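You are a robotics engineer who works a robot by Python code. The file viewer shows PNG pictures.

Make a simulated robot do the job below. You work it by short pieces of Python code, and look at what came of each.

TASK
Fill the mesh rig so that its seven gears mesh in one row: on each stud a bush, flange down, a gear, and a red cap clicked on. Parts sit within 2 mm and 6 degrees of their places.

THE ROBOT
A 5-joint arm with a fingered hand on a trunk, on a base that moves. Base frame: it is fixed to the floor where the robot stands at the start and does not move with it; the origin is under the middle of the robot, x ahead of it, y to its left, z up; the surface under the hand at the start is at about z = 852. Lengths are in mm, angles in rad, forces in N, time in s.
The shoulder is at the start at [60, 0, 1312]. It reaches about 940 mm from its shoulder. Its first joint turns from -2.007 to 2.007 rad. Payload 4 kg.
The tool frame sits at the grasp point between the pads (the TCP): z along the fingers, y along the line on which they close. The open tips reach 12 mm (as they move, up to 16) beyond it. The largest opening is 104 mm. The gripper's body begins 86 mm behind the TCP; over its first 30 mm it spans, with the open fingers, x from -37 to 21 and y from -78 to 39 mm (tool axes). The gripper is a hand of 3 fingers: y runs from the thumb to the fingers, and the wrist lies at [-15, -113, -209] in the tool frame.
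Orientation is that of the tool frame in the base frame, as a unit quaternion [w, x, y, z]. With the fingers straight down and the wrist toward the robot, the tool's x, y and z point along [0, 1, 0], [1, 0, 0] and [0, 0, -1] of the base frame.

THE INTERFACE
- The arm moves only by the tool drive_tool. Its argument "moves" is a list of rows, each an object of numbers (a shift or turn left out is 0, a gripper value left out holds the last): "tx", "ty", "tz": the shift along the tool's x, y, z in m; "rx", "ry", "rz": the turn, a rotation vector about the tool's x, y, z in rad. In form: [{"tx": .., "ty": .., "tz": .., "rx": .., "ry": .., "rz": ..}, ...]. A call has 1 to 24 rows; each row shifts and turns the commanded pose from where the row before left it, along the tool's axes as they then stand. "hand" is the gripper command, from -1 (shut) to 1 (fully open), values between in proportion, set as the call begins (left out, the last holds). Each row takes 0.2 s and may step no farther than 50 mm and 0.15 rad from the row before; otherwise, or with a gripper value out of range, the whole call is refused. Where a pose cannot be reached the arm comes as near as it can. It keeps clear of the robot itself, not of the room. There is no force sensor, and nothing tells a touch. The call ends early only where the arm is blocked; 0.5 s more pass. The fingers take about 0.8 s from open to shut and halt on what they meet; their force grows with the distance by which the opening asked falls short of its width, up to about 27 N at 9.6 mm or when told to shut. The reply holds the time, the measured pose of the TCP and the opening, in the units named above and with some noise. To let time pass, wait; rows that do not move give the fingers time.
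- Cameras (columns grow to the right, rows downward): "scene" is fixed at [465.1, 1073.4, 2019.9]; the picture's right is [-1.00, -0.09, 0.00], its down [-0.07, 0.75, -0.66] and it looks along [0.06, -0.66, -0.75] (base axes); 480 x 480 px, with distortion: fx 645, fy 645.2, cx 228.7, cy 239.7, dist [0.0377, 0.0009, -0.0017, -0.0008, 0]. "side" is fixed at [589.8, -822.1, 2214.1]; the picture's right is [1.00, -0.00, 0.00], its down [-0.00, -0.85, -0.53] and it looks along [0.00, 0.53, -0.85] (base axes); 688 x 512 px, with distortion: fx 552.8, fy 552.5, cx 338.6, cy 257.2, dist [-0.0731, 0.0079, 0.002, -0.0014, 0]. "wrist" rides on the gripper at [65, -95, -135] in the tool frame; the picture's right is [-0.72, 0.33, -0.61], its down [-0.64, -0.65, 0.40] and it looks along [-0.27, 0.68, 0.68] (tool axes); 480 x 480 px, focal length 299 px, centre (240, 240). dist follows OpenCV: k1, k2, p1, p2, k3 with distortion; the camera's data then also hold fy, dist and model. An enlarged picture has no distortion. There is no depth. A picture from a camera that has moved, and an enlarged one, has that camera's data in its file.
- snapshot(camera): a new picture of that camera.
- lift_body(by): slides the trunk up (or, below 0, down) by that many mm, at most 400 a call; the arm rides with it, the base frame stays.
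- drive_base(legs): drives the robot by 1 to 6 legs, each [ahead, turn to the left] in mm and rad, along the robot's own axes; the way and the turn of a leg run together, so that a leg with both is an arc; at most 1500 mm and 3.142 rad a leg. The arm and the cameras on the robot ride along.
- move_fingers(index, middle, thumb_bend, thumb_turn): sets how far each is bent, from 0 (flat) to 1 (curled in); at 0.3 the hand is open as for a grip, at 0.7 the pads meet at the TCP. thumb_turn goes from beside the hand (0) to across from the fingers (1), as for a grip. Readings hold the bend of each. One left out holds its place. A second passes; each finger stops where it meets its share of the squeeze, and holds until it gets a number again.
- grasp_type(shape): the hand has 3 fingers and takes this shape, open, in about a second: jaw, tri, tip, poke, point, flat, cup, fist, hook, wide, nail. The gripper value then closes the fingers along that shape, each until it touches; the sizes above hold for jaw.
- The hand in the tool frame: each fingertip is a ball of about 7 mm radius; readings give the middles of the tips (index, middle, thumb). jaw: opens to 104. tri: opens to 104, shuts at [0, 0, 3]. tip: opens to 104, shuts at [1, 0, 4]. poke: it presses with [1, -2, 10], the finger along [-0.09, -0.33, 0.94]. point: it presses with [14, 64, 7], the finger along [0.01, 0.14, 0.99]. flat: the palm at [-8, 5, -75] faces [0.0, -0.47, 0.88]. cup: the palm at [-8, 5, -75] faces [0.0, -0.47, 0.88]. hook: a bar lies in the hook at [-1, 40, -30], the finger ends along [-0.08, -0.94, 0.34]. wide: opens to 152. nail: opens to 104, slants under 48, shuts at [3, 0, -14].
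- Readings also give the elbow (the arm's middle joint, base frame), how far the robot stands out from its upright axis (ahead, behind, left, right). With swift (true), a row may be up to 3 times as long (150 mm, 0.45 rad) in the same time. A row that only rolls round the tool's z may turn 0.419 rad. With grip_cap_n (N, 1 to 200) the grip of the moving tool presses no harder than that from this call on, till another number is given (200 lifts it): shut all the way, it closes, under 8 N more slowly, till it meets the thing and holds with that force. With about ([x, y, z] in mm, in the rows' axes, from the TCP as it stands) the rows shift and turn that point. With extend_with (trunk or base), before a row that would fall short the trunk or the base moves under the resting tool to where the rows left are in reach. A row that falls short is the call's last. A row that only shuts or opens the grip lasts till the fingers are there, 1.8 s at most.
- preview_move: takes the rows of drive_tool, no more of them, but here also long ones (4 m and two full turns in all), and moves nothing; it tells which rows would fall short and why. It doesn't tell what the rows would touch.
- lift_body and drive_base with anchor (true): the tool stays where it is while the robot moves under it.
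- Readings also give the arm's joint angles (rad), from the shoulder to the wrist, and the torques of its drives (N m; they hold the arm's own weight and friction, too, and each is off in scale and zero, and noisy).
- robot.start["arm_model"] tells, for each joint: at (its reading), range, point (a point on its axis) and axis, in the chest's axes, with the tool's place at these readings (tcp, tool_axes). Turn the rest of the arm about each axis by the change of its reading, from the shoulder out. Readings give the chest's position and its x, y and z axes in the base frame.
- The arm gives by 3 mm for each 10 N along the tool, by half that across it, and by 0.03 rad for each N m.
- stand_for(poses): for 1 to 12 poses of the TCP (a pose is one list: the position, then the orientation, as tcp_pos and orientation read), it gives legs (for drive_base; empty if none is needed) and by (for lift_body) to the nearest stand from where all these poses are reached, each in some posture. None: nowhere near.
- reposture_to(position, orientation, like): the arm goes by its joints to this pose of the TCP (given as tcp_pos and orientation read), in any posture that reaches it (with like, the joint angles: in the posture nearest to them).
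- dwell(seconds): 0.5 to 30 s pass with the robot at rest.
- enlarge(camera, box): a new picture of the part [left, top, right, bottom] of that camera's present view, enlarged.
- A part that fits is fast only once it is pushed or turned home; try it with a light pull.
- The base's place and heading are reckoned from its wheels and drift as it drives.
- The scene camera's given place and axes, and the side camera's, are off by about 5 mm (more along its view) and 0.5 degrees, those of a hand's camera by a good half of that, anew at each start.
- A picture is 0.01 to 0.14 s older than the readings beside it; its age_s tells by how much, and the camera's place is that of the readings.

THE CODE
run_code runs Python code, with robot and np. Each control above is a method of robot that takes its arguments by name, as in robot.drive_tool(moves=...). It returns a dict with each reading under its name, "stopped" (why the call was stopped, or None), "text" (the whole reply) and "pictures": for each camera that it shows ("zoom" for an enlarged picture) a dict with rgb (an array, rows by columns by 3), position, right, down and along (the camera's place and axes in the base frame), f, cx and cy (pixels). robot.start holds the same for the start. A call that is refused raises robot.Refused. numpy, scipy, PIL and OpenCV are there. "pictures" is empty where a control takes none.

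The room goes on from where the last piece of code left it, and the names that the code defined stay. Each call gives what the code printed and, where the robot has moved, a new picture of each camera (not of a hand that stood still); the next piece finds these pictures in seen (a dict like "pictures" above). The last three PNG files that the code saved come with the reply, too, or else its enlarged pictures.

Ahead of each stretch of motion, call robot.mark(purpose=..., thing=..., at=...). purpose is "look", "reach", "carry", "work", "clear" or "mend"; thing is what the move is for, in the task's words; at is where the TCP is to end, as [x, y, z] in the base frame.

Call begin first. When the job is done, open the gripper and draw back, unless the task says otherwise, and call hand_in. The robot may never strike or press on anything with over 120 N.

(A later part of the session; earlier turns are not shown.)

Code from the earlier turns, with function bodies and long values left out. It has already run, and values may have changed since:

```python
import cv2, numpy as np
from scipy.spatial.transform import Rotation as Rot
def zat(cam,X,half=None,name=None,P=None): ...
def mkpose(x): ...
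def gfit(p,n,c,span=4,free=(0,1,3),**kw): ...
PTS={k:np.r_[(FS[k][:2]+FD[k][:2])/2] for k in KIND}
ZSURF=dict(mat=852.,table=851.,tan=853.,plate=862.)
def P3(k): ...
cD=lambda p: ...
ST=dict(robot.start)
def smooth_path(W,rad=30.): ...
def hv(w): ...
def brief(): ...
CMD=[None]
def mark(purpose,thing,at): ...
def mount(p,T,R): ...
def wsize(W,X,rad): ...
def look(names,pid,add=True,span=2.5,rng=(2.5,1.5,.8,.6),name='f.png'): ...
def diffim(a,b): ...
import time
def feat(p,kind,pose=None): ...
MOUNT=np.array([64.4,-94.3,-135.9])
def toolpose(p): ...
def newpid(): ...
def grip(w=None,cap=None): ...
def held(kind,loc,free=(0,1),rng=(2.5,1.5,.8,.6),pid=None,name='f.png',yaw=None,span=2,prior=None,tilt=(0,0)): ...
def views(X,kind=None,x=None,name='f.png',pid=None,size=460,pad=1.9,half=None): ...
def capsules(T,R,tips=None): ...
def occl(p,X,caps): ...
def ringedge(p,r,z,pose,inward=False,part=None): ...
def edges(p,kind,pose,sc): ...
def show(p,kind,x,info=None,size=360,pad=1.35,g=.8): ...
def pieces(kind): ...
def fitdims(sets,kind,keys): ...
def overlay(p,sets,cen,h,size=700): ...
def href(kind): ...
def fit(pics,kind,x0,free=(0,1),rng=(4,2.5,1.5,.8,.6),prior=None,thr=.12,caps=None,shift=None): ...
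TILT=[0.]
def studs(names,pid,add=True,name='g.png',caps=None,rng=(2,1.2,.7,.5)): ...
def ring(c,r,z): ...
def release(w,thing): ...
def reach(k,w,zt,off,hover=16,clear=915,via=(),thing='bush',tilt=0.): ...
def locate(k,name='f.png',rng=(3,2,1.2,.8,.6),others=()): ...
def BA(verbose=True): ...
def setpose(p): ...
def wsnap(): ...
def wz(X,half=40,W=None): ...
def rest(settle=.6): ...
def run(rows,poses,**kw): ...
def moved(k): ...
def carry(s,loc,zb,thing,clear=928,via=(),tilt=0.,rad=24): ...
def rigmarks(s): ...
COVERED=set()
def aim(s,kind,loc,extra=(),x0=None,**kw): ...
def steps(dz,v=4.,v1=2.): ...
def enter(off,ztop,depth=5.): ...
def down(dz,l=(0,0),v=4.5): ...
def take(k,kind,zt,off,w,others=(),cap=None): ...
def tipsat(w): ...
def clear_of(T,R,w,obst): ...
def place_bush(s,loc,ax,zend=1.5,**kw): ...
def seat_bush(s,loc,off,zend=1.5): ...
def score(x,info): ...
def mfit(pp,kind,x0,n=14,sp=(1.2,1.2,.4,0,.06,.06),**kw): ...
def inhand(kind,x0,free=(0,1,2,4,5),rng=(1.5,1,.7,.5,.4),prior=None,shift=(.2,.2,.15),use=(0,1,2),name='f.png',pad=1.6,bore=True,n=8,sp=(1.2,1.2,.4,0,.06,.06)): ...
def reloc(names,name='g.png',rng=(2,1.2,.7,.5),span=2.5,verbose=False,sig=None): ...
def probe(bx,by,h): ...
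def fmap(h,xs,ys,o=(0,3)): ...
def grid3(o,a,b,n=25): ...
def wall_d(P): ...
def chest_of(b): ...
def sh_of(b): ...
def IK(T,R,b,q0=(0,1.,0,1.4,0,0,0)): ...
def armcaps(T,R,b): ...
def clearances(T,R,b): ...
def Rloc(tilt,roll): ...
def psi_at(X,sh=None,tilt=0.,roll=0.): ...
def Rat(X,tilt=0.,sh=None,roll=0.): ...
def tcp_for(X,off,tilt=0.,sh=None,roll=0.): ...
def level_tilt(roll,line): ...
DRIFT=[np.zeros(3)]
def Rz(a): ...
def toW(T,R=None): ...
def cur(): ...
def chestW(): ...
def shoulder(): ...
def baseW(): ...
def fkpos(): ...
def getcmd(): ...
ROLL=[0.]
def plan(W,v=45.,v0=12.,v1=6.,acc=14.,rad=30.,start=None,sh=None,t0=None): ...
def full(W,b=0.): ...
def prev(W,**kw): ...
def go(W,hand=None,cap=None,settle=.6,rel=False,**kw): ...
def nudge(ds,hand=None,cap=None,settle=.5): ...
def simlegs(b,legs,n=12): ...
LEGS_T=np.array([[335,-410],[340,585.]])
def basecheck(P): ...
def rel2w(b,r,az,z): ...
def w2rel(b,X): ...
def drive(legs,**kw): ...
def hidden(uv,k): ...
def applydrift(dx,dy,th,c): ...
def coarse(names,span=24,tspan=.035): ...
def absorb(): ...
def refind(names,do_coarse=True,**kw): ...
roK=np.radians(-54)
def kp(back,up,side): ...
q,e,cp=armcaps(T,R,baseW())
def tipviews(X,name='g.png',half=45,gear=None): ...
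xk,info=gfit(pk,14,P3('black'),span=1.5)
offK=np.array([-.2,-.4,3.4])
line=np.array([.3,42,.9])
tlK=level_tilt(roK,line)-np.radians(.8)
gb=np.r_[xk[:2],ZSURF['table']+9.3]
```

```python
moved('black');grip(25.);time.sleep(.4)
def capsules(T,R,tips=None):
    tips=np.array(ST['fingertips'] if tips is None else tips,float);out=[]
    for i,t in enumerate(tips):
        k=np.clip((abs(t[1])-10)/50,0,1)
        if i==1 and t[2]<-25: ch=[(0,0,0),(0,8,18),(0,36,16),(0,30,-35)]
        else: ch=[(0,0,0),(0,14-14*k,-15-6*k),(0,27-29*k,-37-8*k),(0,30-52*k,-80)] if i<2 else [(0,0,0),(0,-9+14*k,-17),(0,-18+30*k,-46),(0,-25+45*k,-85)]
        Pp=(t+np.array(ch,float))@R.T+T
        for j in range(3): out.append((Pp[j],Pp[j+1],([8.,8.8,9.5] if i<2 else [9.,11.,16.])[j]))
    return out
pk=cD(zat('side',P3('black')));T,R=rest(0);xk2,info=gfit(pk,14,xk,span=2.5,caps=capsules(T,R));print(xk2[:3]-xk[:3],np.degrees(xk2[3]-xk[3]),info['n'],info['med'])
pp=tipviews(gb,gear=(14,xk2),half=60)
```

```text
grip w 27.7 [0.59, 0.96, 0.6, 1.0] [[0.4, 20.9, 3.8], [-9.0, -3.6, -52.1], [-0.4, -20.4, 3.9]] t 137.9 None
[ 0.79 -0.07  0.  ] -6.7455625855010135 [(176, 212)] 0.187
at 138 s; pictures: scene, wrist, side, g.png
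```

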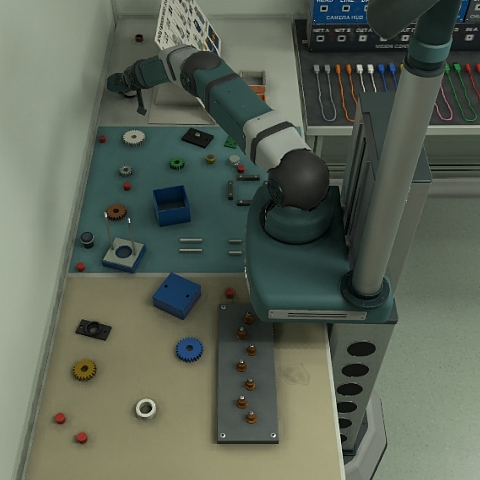

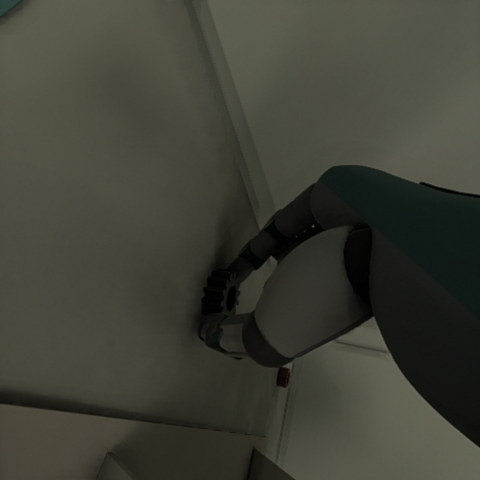

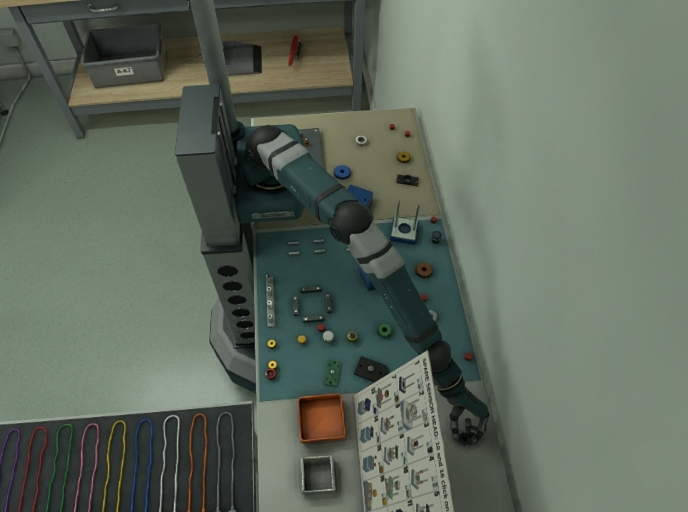

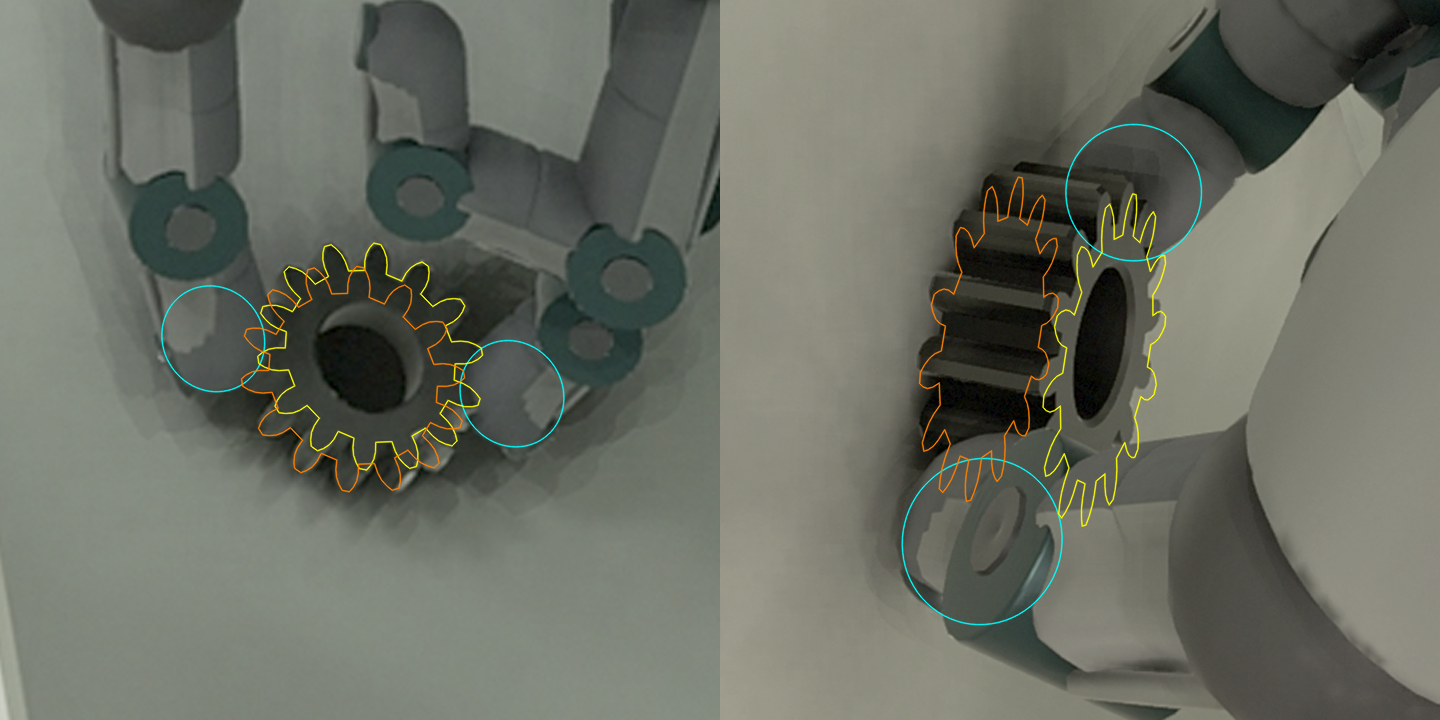

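```python
T,R=rest(0);locK=R.T@(xk2[:3]-T+[.9,0,-.9]*np.array([0,0,1]));print(locK)
def tipsat(w): return np.array([[6.2,w/2+7,4],[-11.1,w/2+7,4],[0,-w/2-7.5,2.5]]) if ST['shape']=='jaw' else np.array([[.4,w/2+7,3.8],[-9,-3.6,-50],[-.3,-w/2-7.3,3.5]])
bK=baseW()
for L2 in (150,220,290):
    legs=[[-200,0],[-150*1.48,-1.48],[-L2,0]];Pb=simlegs(bK,legs);bL=np.r_[Pb[-1],bK[3]];sh=sh_of(bL)
    Ts=tcp_for(P3('s6')+[0,0,4.5],locK,tlK,sh,roK);Rs=Rat(Ts,tlK,sh,roK)
    print(Pb[-1],basecheck(Pb),np.degrees(psi_at(Ts,sh,tlK,roK)).round(1),w2rel(bL,Ts),clear_of(Ts,Rs,37,[(P3(k),4,P3(k)[2]+26) for k in('s4','s5','s7')]+[(P3(k),7,P3(k)[2]+17) for k in('s5','s7')]),'cam',Ts+Rs@MOUNT)
Wx=[kp(0,15,0),kp(25,18,10),kp(70,23,25),kp(120,30,32),kp(215,70,35),np.r_[rel2w(bK,490,np.radians(-52),945),tlK,roK]]
rows,poses=prev(Wx,v=32,v0=4,acc=8,rad=20)
for T_,R_ in poses[:9]: print(T_,clearances(T_,R_,bK))
```

```text
[ 5.48  0.3  10.  ]
[-29.57 427.33  -1.4 ] [102.  46. 412.] 15.5 (np.float64(522.6879754140477), np.float64(1.6375820201460298)) [48.2, 5.2, 15.3, 2.2, 17.1] cam [322.24 487.68 945.39]
[-41.19 496.36  -1.4 ] [ 91.  46. 412.] 7.9 (np.float64(522.8712882767738), np.float64(1.504049515038183)) [51.2, 7.7, 15.9, 4.7, 21.1] cam [323.65 510.14 945.39]
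[-52.82 565.39  -1.4 ] [ 91.  46. 412.] 0.3 (np.float64(532.3093042031736), np.float64(1.3728927126081034)) [54.4, 10.6, 16.2, 7.6, 22.6] cam [327.97 531.93 945.39]
15 rows: every row is in reach
[ 902.75 -477.42  867.59] card fore 19  wall knuckle 43  q [ 0.98  1.34  0.87  0.02 -0.94] err 0.0
[ 900.42 -468.77  877.46] card fore 20  wall knuckle 45  q [ 0.97  1.28  0.95 -0.01 -0.94] err 0.0
[ 894.23 -447.15  879.93] card thumb 25  wall knuckle 49  q [ 0.96  1.2   1.11 -0.09 -0.94] err 0.0
[ 884.91 -419.27  883.06] card thumb 26  wall knuckle 57  q [ 0.95  1.12  1.28 -0.18 -0.94] err 0.0
[ 872.33 -391.24  886.88] card thumb 42  wall knuckle 67  q [ 0.94  1.04  1.43 -0.26 -0.94] err 0.0
[ 857.26 -364.71  892.14] card thumb 64  wall knuckle 80  q [ 0.93  0.97  1.58 -0.33 -0.94] err 0.0
[ 841.09 -340.5   902.64] card neck 75  wall knuckle 95  q [ 0.92  0.89  1.71 -0.38 -0.94] err 0.0
[ 824.68 -317.12  914.66] card neck 88  wall knuckle 109  q [ 0.92  0.81  1.84 -0.43 -0.94] err 0.0
[ 808.27 -293.64  926.47] card thumb 93  wall knuckle 123  q [ 0.91  0.74  1.95 -0.47 -0.94] err 0.0
at 138 s; pictures: scene, wrist, side
```

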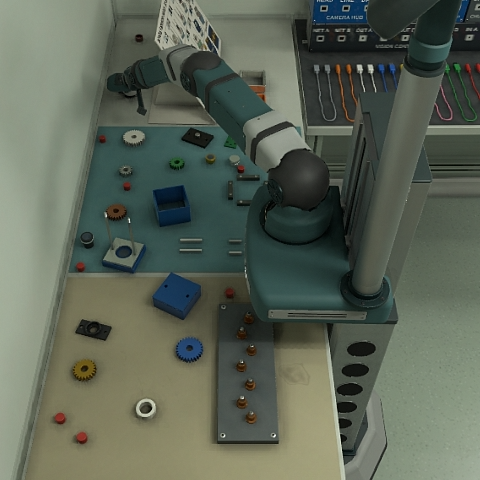

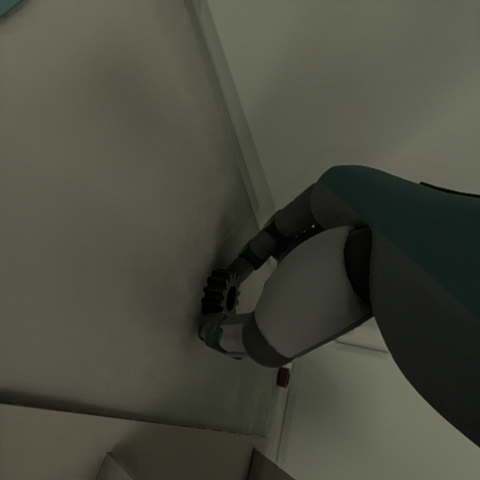

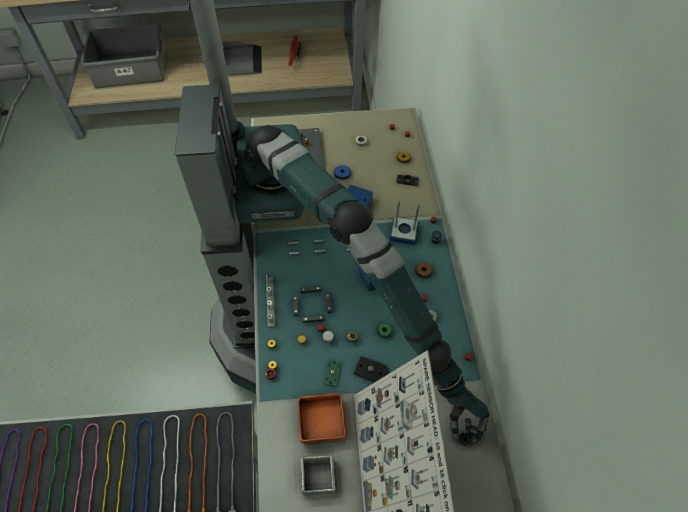

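```python
mark('carry','black gear',P3('s6')+[0,0,15])
T0,R0=rest(0);RgK=R0.T@mkpose(xk2)[0]
go(Wx,v=32,v0=4,acc=8,rad=20);print(ST['fingertips'])
def pose2x(Rg,t):
    z=Rg[:,2];ax=np.cross([0,0,1],z);rv=ax/(np.linalg.norm(ax)+1e-12)*np.arccos(np.clip(z[2],-1,1));Y=Rot.from_rotvec(-rv).as_matrix()@Rg
    return np.r_[t,np.arctan2(Y[1,0],Y[0,0]),rv[0],rv[1]]
T,R=rest(0);x0=pose2x(R@RgK,T+R@locK)
xx,loc,ax,pp=inhand(14,x0,free=(0,1,2,3,4,5),shift=(2,2,.05),rng=(1.2,.9,.7,.5),sp=(1,1,1,.04,.04,.04),n=8,pad=1.5,prior={2:(x0[2],1.5)})
```

```text
15 rows; cmd [ 743.95 -187.69  945.  ] read-cmd [-0.58  1.65 -0.2 ] fk-cmd [ 0.59  0.01 -0.07] w 28.6 t 141.4
[[0.4, 20.9, 3.8], [-9.1, -3.1, -57.4], [-0.4, -20.4, 3.9]]
world [ 745.18 -188.65  934.23] ang [ 7.27  0.61 -0.38] loc [6.3 1.2 8.8] axis(tool) [-37.42   0.27] [22, 196, 133] 0.146 [ 0.38 -0.64  0.07 -0.65  0.    0.  ] scores [131, 130, 130, 129]
at 141 s; pictures: scene, wrist, side, f.png
```

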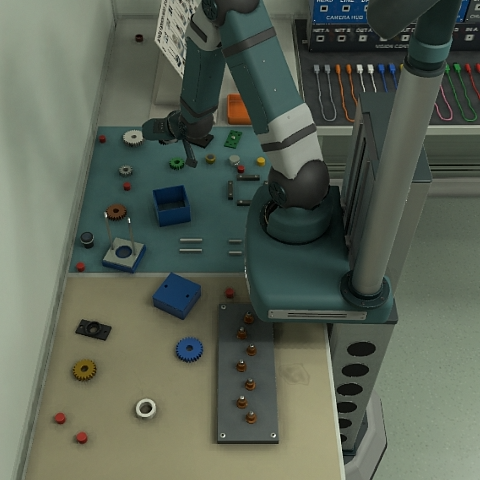

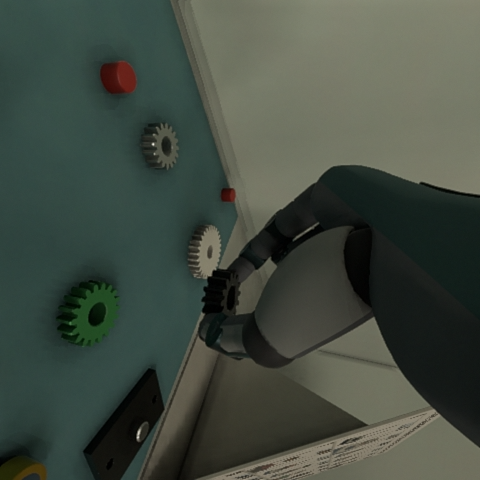

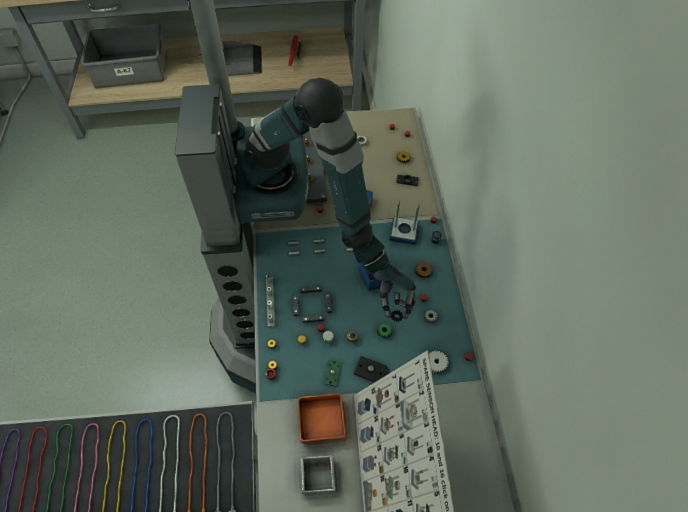

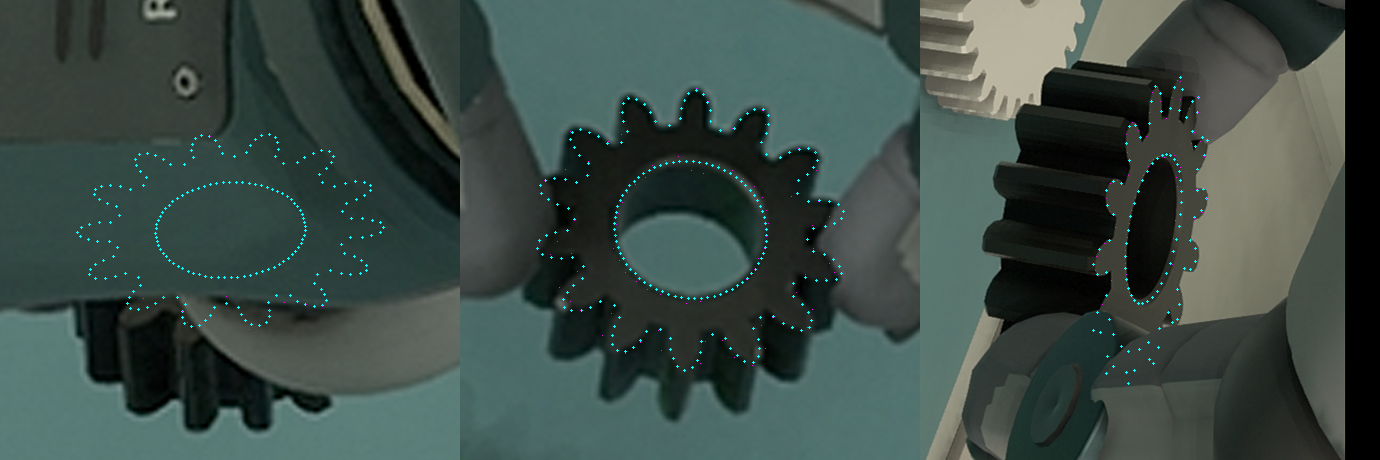

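```python
import inspect
import types
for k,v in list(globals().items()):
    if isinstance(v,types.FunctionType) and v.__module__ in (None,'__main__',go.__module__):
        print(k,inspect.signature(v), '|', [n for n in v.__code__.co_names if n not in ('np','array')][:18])
brief()
print(CMD,TILT,ROLL,DRIFT,COVERED,tlK,roK,locK)
print(baseW())
print({k:np.round(P3(k),1).tolist() for k in PTS})
```

```text
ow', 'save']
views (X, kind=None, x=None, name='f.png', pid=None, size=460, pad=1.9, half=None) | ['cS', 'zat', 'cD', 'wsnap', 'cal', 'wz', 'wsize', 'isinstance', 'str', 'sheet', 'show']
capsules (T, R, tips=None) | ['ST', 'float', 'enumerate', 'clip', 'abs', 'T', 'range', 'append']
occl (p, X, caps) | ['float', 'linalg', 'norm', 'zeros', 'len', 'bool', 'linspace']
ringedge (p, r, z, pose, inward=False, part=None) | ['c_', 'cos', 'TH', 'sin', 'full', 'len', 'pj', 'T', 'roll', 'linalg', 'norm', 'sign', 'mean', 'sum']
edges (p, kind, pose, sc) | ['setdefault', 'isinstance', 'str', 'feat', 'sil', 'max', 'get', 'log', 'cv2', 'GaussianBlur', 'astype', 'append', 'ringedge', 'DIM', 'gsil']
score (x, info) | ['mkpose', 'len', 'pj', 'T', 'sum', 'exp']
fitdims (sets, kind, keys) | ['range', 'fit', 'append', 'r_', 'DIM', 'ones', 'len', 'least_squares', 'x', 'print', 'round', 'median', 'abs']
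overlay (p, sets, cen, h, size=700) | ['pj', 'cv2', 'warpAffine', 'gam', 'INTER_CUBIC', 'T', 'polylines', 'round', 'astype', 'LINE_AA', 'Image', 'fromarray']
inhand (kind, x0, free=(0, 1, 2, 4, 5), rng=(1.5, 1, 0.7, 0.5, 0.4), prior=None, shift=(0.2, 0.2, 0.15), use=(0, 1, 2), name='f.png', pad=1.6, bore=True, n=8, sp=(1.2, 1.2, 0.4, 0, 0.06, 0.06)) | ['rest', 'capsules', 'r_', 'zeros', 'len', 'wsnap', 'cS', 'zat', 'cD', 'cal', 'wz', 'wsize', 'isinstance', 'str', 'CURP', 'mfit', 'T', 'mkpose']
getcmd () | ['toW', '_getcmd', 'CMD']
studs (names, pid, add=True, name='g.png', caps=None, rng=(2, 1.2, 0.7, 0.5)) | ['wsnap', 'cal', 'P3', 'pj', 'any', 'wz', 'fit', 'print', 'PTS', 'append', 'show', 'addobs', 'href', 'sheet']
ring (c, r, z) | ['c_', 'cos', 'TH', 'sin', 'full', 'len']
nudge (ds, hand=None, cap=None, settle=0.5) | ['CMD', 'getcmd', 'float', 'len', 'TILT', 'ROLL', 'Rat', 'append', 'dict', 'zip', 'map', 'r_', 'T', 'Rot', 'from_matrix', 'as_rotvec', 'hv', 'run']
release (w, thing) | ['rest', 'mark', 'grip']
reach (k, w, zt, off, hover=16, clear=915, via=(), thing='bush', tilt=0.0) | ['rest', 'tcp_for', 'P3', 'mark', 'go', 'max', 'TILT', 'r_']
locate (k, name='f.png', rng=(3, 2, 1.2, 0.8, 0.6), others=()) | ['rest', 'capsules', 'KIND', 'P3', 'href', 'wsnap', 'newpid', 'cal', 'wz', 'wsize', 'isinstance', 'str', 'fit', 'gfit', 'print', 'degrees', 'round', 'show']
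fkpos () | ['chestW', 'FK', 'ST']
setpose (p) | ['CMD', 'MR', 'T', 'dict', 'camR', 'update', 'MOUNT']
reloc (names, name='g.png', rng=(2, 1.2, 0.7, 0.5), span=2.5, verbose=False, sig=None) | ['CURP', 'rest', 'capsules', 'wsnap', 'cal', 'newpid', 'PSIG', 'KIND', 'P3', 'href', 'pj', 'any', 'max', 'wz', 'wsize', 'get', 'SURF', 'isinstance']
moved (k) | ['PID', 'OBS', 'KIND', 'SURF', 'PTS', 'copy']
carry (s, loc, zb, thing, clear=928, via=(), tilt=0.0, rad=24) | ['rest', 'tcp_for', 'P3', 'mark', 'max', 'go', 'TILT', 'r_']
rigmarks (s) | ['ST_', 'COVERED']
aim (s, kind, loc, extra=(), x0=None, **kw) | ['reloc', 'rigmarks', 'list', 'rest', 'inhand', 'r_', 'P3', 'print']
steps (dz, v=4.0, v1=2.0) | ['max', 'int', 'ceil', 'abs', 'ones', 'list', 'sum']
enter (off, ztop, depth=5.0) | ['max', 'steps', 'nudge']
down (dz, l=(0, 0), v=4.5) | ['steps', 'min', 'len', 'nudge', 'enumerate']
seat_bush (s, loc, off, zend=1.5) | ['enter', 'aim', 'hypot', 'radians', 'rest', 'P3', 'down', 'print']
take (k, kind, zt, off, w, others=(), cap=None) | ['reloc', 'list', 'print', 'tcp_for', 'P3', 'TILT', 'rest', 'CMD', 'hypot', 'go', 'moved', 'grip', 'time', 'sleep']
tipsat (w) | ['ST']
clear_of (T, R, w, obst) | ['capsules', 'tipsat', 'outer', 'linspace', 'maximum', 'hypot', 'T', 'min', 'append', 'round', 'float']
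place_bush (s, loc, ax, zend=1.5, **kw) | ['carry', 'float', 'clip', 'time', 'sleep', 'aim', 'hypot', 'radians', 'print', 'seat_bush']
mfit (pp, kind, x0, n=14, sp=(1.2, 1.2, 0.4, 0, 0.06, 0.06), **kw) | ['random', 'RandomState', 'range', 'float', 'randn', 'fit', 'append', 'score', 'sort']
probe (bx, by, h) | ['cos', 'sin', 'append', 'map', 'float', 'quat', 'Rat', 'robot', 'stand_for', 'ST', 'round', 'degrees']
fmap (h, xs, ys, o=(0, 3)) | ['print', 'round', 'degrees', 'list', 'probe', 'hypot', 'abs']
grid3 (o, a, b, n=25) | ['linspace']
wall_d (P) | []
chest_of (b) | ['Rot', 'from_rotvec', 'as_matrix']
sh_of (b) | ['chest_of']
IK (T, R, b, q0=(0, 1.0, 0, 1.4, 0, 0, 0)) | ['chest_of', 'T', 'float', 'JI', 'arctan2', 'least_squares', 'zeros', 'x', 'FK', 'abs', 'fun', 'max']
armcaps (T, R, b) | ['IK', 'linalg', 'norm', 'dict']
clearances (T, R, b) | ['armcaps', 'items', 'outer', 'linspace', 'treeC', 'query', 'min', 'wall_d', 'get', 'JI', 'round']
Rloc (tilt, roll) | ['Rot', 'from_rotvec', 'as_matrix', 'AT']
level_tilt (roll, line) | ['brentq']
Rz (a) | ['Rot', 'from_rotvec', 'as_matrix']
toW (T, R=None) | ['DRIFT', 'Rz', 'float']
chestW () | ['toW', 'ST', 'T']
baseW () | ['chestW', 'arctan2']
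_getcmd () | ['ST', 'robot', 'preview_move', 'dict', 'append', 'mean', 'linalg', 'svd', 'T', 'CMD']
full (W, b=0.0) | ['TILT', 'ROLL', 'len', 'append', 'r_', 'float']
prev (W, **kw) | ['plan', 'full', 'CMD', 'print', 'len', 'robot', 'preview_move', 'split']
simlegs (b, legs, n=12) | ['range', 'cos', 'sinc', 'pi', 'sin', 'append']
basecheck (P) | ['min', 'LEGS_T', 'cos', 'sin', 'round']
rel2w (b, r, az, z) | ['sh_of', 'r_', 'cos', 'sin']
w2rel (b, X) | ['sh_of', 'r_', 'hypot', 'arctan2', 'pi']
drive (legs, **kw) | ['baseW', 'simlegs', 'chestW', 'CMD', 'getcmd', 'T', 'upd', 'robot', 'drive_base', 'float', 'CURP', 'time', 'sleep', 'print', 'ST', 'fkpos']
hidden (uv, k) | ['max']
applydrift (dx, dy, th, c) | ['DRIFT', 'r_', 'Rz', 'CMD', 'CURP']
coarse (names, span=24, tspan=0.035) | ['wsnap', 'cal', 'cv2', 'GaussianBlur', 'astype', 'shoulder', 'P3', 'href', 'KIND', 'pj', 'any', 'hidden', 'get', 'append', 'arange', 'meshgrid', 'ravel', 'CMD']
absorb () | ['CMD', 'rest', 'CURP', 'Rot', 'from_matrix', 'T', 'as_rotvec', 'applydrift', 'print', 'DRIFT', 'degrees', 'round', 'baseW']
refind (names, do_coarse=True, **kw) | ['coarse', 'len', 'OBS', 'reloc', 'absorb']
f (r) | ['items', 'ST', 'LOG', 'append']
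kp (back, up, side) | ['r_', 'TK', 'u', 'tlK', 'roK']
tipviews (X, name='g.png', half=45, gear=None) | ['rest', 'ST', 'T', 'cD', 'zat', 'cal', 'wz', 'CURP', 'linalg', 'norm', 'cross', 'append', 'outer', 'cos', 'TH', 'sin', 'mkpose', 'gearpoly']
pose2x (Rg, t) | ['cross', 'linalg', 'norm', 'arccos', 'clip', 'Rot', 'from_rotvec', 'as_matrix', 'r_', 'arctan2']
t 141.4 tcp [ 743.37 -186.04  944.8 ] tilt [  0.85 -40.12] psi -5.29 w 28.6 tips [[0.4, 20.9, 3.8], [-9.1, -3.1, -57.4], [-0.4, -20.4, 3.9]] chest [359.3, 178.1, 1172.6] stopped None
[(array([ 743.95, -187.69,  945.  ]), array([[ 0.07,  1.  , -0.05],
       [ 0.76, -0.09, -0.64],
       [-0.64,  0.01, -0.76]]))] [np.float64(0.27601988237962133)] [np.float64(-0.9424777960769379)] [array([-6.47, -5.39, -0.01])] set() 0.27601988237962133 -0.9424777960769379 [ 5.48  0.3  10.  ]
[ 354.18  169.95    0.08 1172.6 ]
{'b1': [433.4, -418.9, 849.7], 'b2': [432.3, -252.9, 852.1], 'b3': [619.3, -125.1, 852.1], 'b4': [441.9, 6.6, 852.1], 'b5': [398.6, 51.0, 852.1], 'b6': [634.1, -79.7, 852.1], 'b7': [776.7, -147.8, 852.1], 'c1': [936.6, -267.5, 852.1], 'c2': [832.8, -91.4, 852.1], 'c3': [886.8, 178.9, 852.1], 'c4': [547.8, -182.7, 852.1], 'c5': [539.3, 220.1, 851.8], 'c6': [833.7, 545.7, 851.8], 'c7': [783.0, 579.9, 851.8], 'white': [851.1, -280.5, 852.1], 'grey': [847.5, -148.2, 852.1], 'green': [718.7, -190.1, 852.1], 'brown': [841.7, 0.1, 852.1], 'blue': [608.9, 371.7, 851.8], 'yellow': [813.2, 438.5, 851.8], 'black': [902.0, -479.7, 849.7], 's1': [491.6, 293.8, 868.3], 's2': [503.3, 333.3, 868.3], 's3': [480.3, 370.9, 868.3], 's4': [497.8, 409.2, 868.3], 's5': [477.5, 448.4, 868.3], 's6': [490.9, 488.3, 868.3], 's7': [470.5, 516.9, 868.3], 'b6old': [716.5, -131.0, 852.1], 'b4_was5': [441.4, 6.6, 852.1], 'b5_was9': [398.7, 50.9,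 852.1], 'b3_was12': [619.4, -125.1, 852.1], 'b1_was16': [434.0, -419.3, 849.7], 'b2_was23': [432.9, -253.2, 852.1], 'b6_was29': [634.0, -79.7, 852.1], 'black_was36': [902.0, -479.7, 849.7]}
at 141 s; pictures: none, as the robot has not moved
```

```python
from PIL import Image
a=robot.snapshot(camera='scene')['pictures']['scene']['rgb'];b=robot.snapshot(camera='side')['pictures']['side']['rgb'];c=robot.snapshot(camera='wrist')['pictures']['wrist']['rgb']
Image.fromarray(a).resize((960,960),Image.LANCZOS).save('a.png');Image.fromarray(b).resize((1376,1024),Image.LANCZOS).save('b.png');Image.fromarray(c).resize((960,960),Image.LANCZOS).save('c.png')
```

```text
at 141 s; pictures: a.png, b.png, c.png
```

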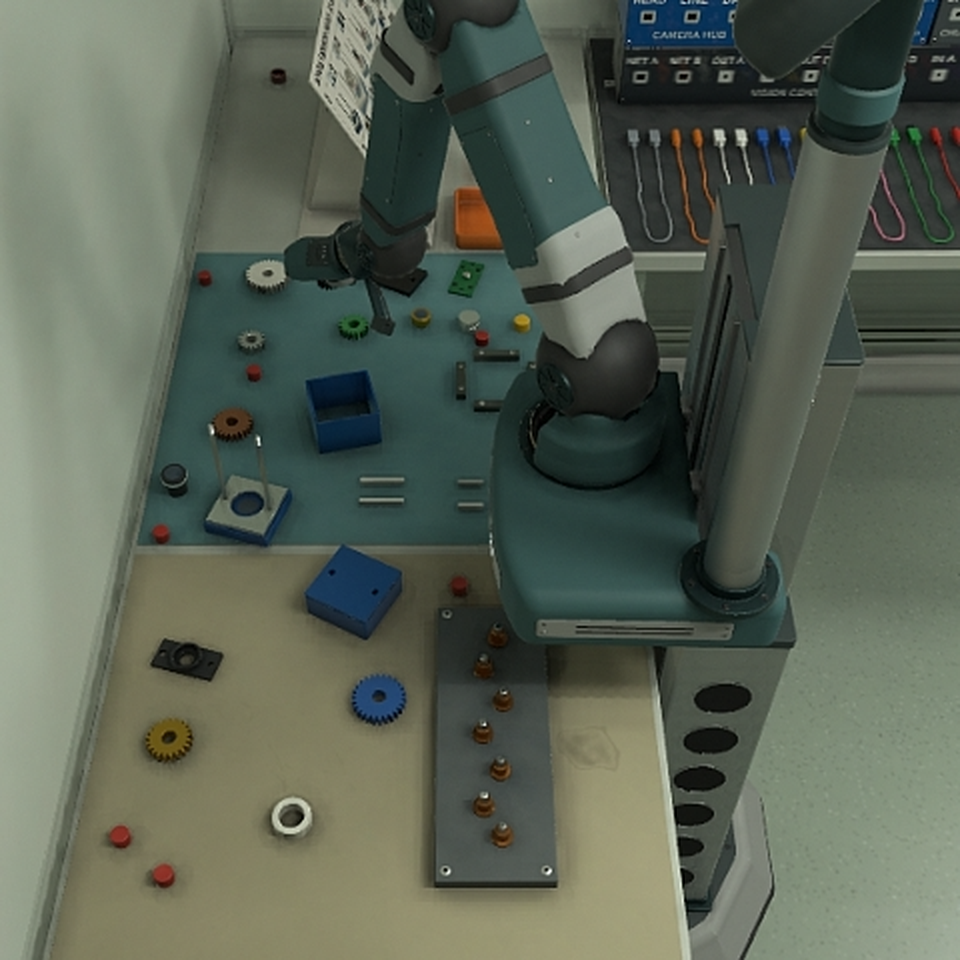

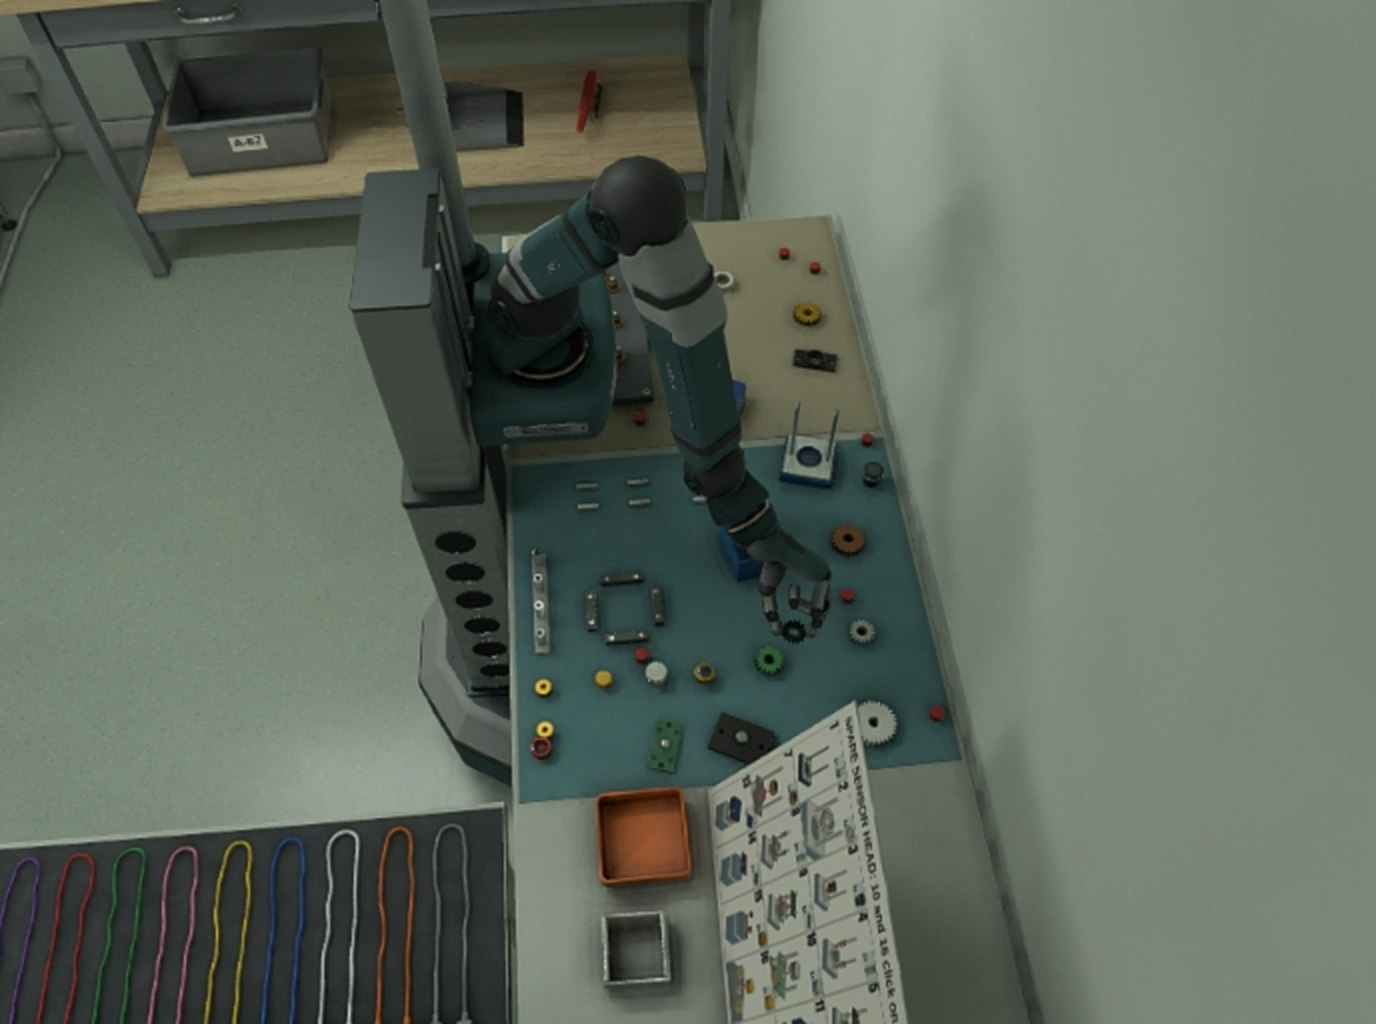

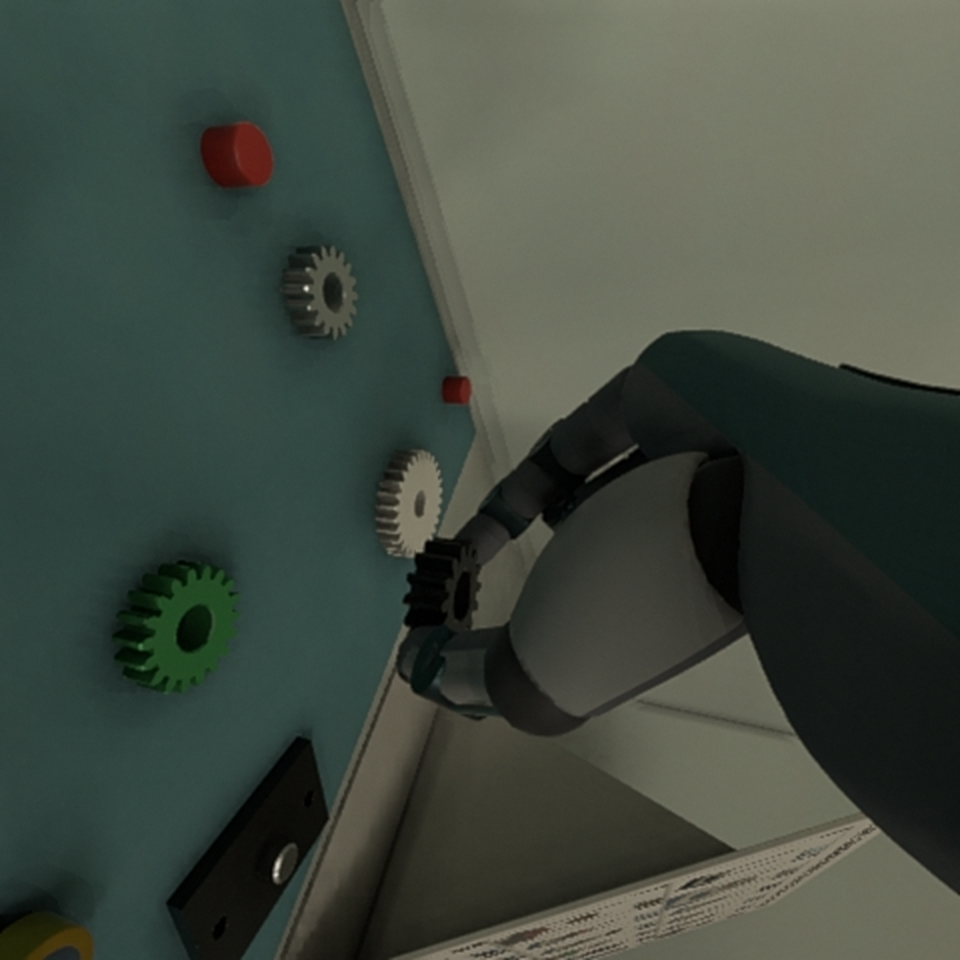

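```python
b=baseW();legs=[[-140,0],[-222,-1.48],[-235,0]]
P=simlegs(b,legs);print(np.round(np.array(P)[::4],2));print(basecheck(P))
rel=w2rel(b,CMD[0][0]);print(rel)
for q in np.array(P)[::3]: print(np.round(rel2w(q,*rel)))
e=np.array(P)[-1];print(e,sh_of(e),np.degrees(psi_at(P3('s6'),sh_of(e),tlK,roK)))
print(LEGS_T, ST.get('stands_out',None), [k for k in ST])
```

```text
[[342.55 169.07   0.08]
 [296.01 165.53   0.08]
 [249.48 161.98   0.08]
 [196.1  159.07  -0.05]
 [125.99 180.3   -0.54]
 [ 74.3  232.2   -1.03]
 [ 52.03 303.31  -1.4 ]
 [ 39.03 380.56  -1.4 ]
 [ 26.03 457.81  -1.4 ]]
[ 31.  41. 412.]
(np.float64(489.9273691837141), np.float64(-0.907613816675708))
Traceback (most recent call last):
  File "code94", line 4, in <module>
    for q in np.array(P)[::3]: print(np.round(rel2w(q,*rel)))
                                              ~~~~~^^^^^^^^
TypeError: rel2w() missing 1 required positional argument: 'z'
at 141 s; pictures: none, as the robot has not moved
```

```python
for q in np.array(P)[::3]: print(np.round(rel2w(q,*rel,945)))
e=np.array(P)[-1];print(e,sh_of(e),np.degrees(psi_at(P3('s6'),sh_of(e),tlK,roK)))
print(LEGS_T, [k for k in ST]);print({k:ST[k] for k in ST if 'stand' in k or 'out' in k})
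import dis
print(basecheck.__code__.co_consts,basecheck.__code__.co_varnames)
print([round(float(np.hypot(*(np.array(P)[:,:2]-l).T).min())) for l in LEGS_T])
```

```text
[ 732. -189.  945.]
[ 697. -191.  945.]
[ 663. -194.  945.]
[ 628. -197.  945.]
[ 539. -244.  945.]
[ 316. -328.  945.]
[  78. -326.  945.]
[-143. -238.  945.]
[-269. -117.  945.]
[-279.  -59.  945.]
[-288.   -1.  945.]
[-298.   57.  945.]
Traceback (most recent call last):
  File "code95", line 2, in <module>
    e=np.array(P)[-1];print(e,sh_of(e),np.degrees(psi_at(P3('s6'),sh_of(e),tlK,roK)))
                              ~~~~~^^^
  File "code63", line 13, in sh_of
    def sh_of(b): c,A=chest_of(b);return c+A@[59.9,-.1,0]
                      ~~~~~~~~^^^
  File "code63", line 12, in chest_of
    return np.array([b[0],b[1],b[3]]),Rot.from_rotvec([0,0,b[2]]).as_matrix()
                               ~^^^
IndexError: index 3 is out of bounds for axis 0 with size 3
at 141 s; pictures: none, as the robot has not moved
```

```python
def B4(q): return np.r_[q[:3],baseW()[3]]
e=B4(np.array(P)[-1]);print(e,sh_of(e),np.degrees(psi_at(P3('s6'),sh_of(e),tlK,roK)))
print(LEGS_T, [k for k in ST]);print({k:ST[k] for k in ST if 'stand' in k or 'out' in k})
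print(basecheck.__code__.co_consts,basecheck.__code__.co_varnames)
print([round(float(np.hypot(*(np.array(P)[:,:2]-l).T).min())) for l in LEGS_T])
for yb in (480,520,560):
    e=np.r_[10,yb,-1.4,1172];sh=sh_of(e)
    X=P3('s6')+[0,0,4];T=tcp_for(X,loc,tlK,sh,roK);R=Rat(T,tlK,sh,roK)
    print(yb,np.degrees(psi_at(T,sh,tlK,roK)),T,clear_of(T,R,36,[(P3('s5')[:2],7,885.3),(P3('s5')[:2],4,894.3),(P3('s7')[:2],7,885.3),(P3('s7')[:2],4,894.3)]))
```

```text
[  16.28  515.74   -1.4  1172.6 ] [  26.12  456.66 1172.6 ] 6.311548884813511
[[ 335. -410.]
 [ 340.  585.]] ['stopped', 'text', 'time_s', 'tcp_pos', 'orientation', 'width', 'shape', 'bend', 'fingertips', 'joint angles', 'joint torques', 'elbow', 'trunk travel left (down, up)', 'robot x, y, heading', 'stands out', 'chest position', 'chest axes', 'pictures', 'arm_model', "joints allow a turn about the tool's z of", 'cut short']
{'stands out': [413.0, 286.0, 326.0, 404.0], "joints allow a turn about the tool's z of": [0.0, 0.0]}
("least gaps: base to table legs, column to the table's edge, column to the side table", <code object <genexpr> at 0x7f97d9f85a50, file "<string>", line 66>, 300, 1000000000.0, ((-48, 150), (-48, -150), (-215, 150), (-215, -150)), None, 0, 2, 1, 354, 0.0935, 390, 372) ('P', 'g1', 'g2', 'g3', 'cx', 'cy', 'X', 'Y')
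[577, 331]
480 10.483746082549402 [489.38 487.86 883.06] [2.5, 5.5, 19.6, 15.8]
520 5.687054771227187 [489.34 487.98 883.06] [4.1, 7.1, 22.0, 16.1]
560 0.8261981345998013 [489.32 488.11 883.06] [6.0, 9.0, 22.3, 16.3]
at 141 s; pictures: none, as the robot has not moved
```

```python
mark('carry','black gear',P3('s6')+[0,0,45])
r=drive([[-165,0],[-222,-1.48],[-252,0]])
print(baseW(),ST['stands out'],ST['width'])
b=baseW();sh=shoulder()
X=P3('s6')+[0,0,48];Tg=tcp_for(X,loc,tlK,sh,roK);print(Tg,np.degrees(psi_at(Tg,sh,tlK,roK)),w2rel(b,Tg),w2rel(b,CMD[0][0]))
```

```text
stopped None t 148.2 base [ -34.    539.93   -1.37 1173.5 ] wanted [-11.47 530.61  -1.4 ] odo [-31.6, 546.7, -1.358] cmd [-339.48  108.06  945.46] cmd-rode [ 0.36 -0.34 -0.33] fk-cmd [-0.59 -0.64  0.33]
[ -34.    539.93   -1.37 1173.5 ] [414.0, 286.0, 326.0, 404.0] 28.6
[489.33 488.06 927.06] 2.9615717686724903 (np.float64(511.46039587506857), np.float64(1.382259007467078)) (np.float64(489.8837589142909), np.float64(-0.9066915855918509))
at 148 s; pictures: scene, wrist, side
```

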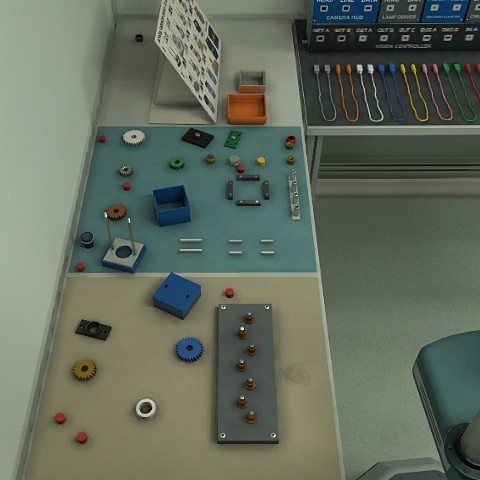

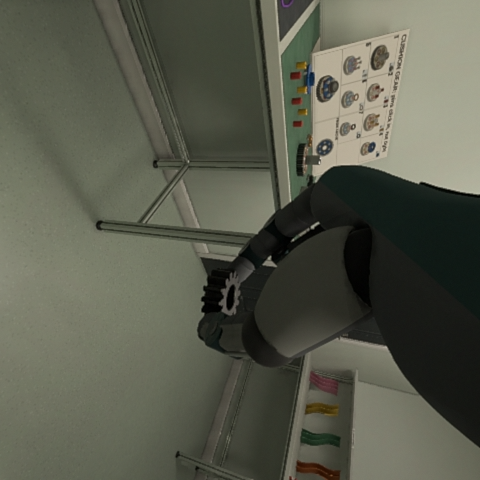

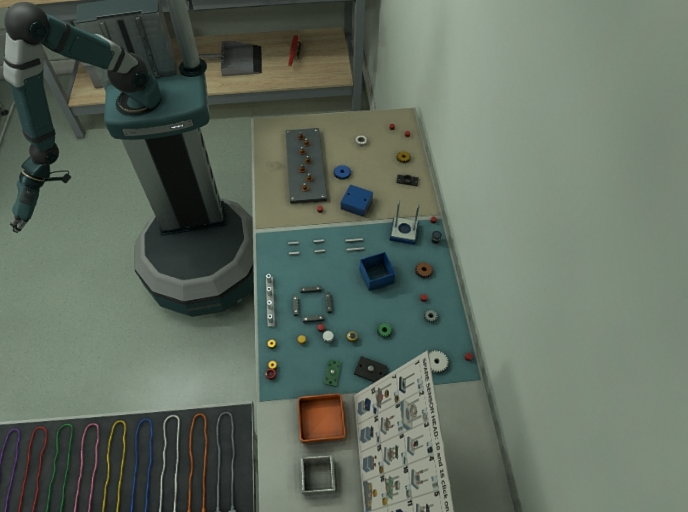

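```python
W=[rel2w(b,r_,a_,z_) for r_,a_,z_ in [(455,-.55,945),(440,-.15,945),(440,.25,945),(450,.65,945),(480,1.05,942)]]+[Tg+[0,0,2]]
prev(W)
mark('carry','black gear',Tg)
go(W,v=48,rad=120)
refind(['s1','s2','s3','s4','s5','blue','c5','yellow'])
```

```text
26 rows: every row is in reach
25 rows; cmd [489.33 488.06 929.06] read-cmd [ 2.28 -0.95 -0.46] fk-cmd [-0.21 -0.71  0.47] w 27.0 t 154.2
coarse [ 1.37  8.   -4.   -0.01] 3
s4 [ 0.9 -0.4]; s5 [ 1.2 -0.5]; blue [ 0.2 -0.6]
true-cmd [-1.41  0.59  0.02] [-0.14 -0.11 -0.16] fk-cmd [-0.22 -0.71  0.47]
drift [-2.97 -5.69] -0.8 base [ -26.78  540.     -1.38 1173.5 ]
s4 [-0.3  0.2]; s5 [-0.1  0.1]; blue [-0.8  0.5]
true-cmd [-0.07  0.    0.14] [-0.02 -0.06  0.  ] fk-cmd [-0.22 -0.71  0.47]
at 154 s; pictures: scene, wrist, side, g.png
```

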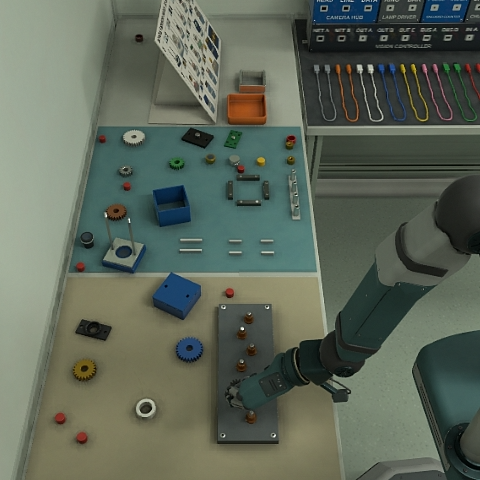

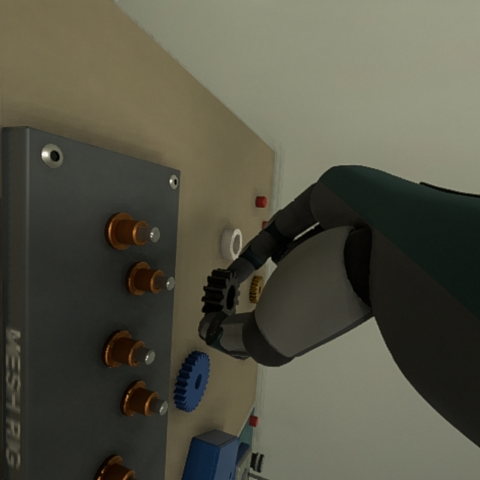

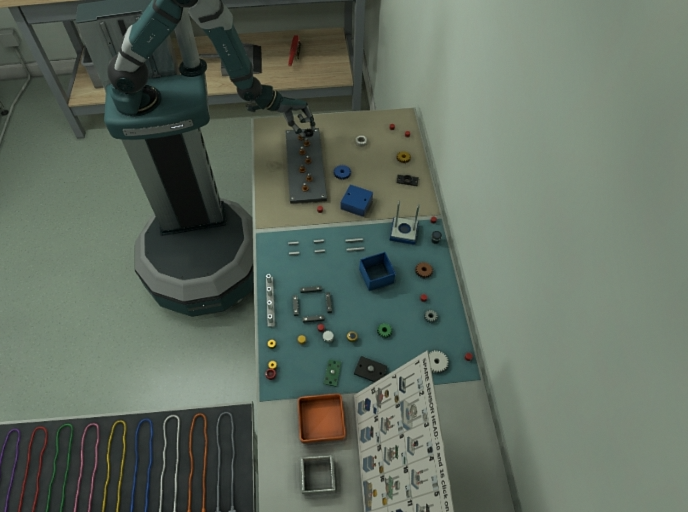

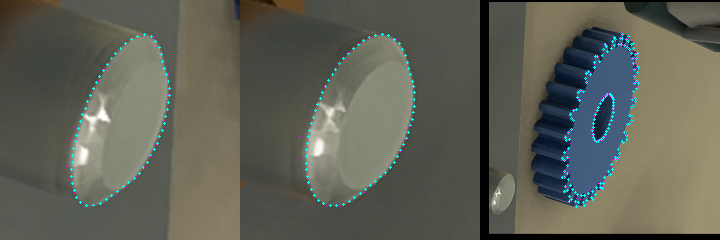

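```python
refind(['s4','s5','s6','s7','blue'],do_coarse=False)
T,R=rest(0)
x0=pose2x(R@RgK,T+R@loc);print(x0)
xx,loc2,ax,pp=inhand(14,x0,free=(0,1,2,3,4,5),use=(0,2))
print(xx,np.degrees(xx[3:]),loc2,xx[:3]-P3('s6'))
```

```text
s4 [-0.3  0.2]; s5 [-0.1  0.1]; s6 [-0.3  0. ]; s7 [-0.1 -0. ]; blue [-0.8  0.4]
true-cmd [-0.15  0.03  0.23] [-0.05 -0.06  0.04] fk-cmd [-0.22 -0.71  0.47]
drift [-3.16 -5.62] -0.8 base [ -26.93  540.06   -1.38 1173.5 ]
s4 [-0.5  0.3]; s5 [-0.3  0.1]; s6 [-0.4  0.1]; s7 [-0.3  0. ]; blue [-0.9  0.4]
true-cmd [0.03 0.   0.2 ] [-0.03 -0.04  0.02] fk-cmd [-0.22 -0.71  0.47]
[497.34 484.95 918.49   0.98  -0.    -0.  ]
world [496.33 485.15 918.81] ang [54.29 -0.38 -0.08] loc [6.72 0.61 8.01] axis(tool) [-36.71   0.82] [17, 130] 0.084 [-0.01  0.03  0.01  0.02] scores [89, 89, 89, 89]
[496.33 485.15 918.81   0.95  -0.01  -0.  ] [54.29 -0.38 -0.08] [6.72 0.61 8.01] [ 5.45 -3.17 50.44]
at 154 s; pictures: g.png, f.png
```

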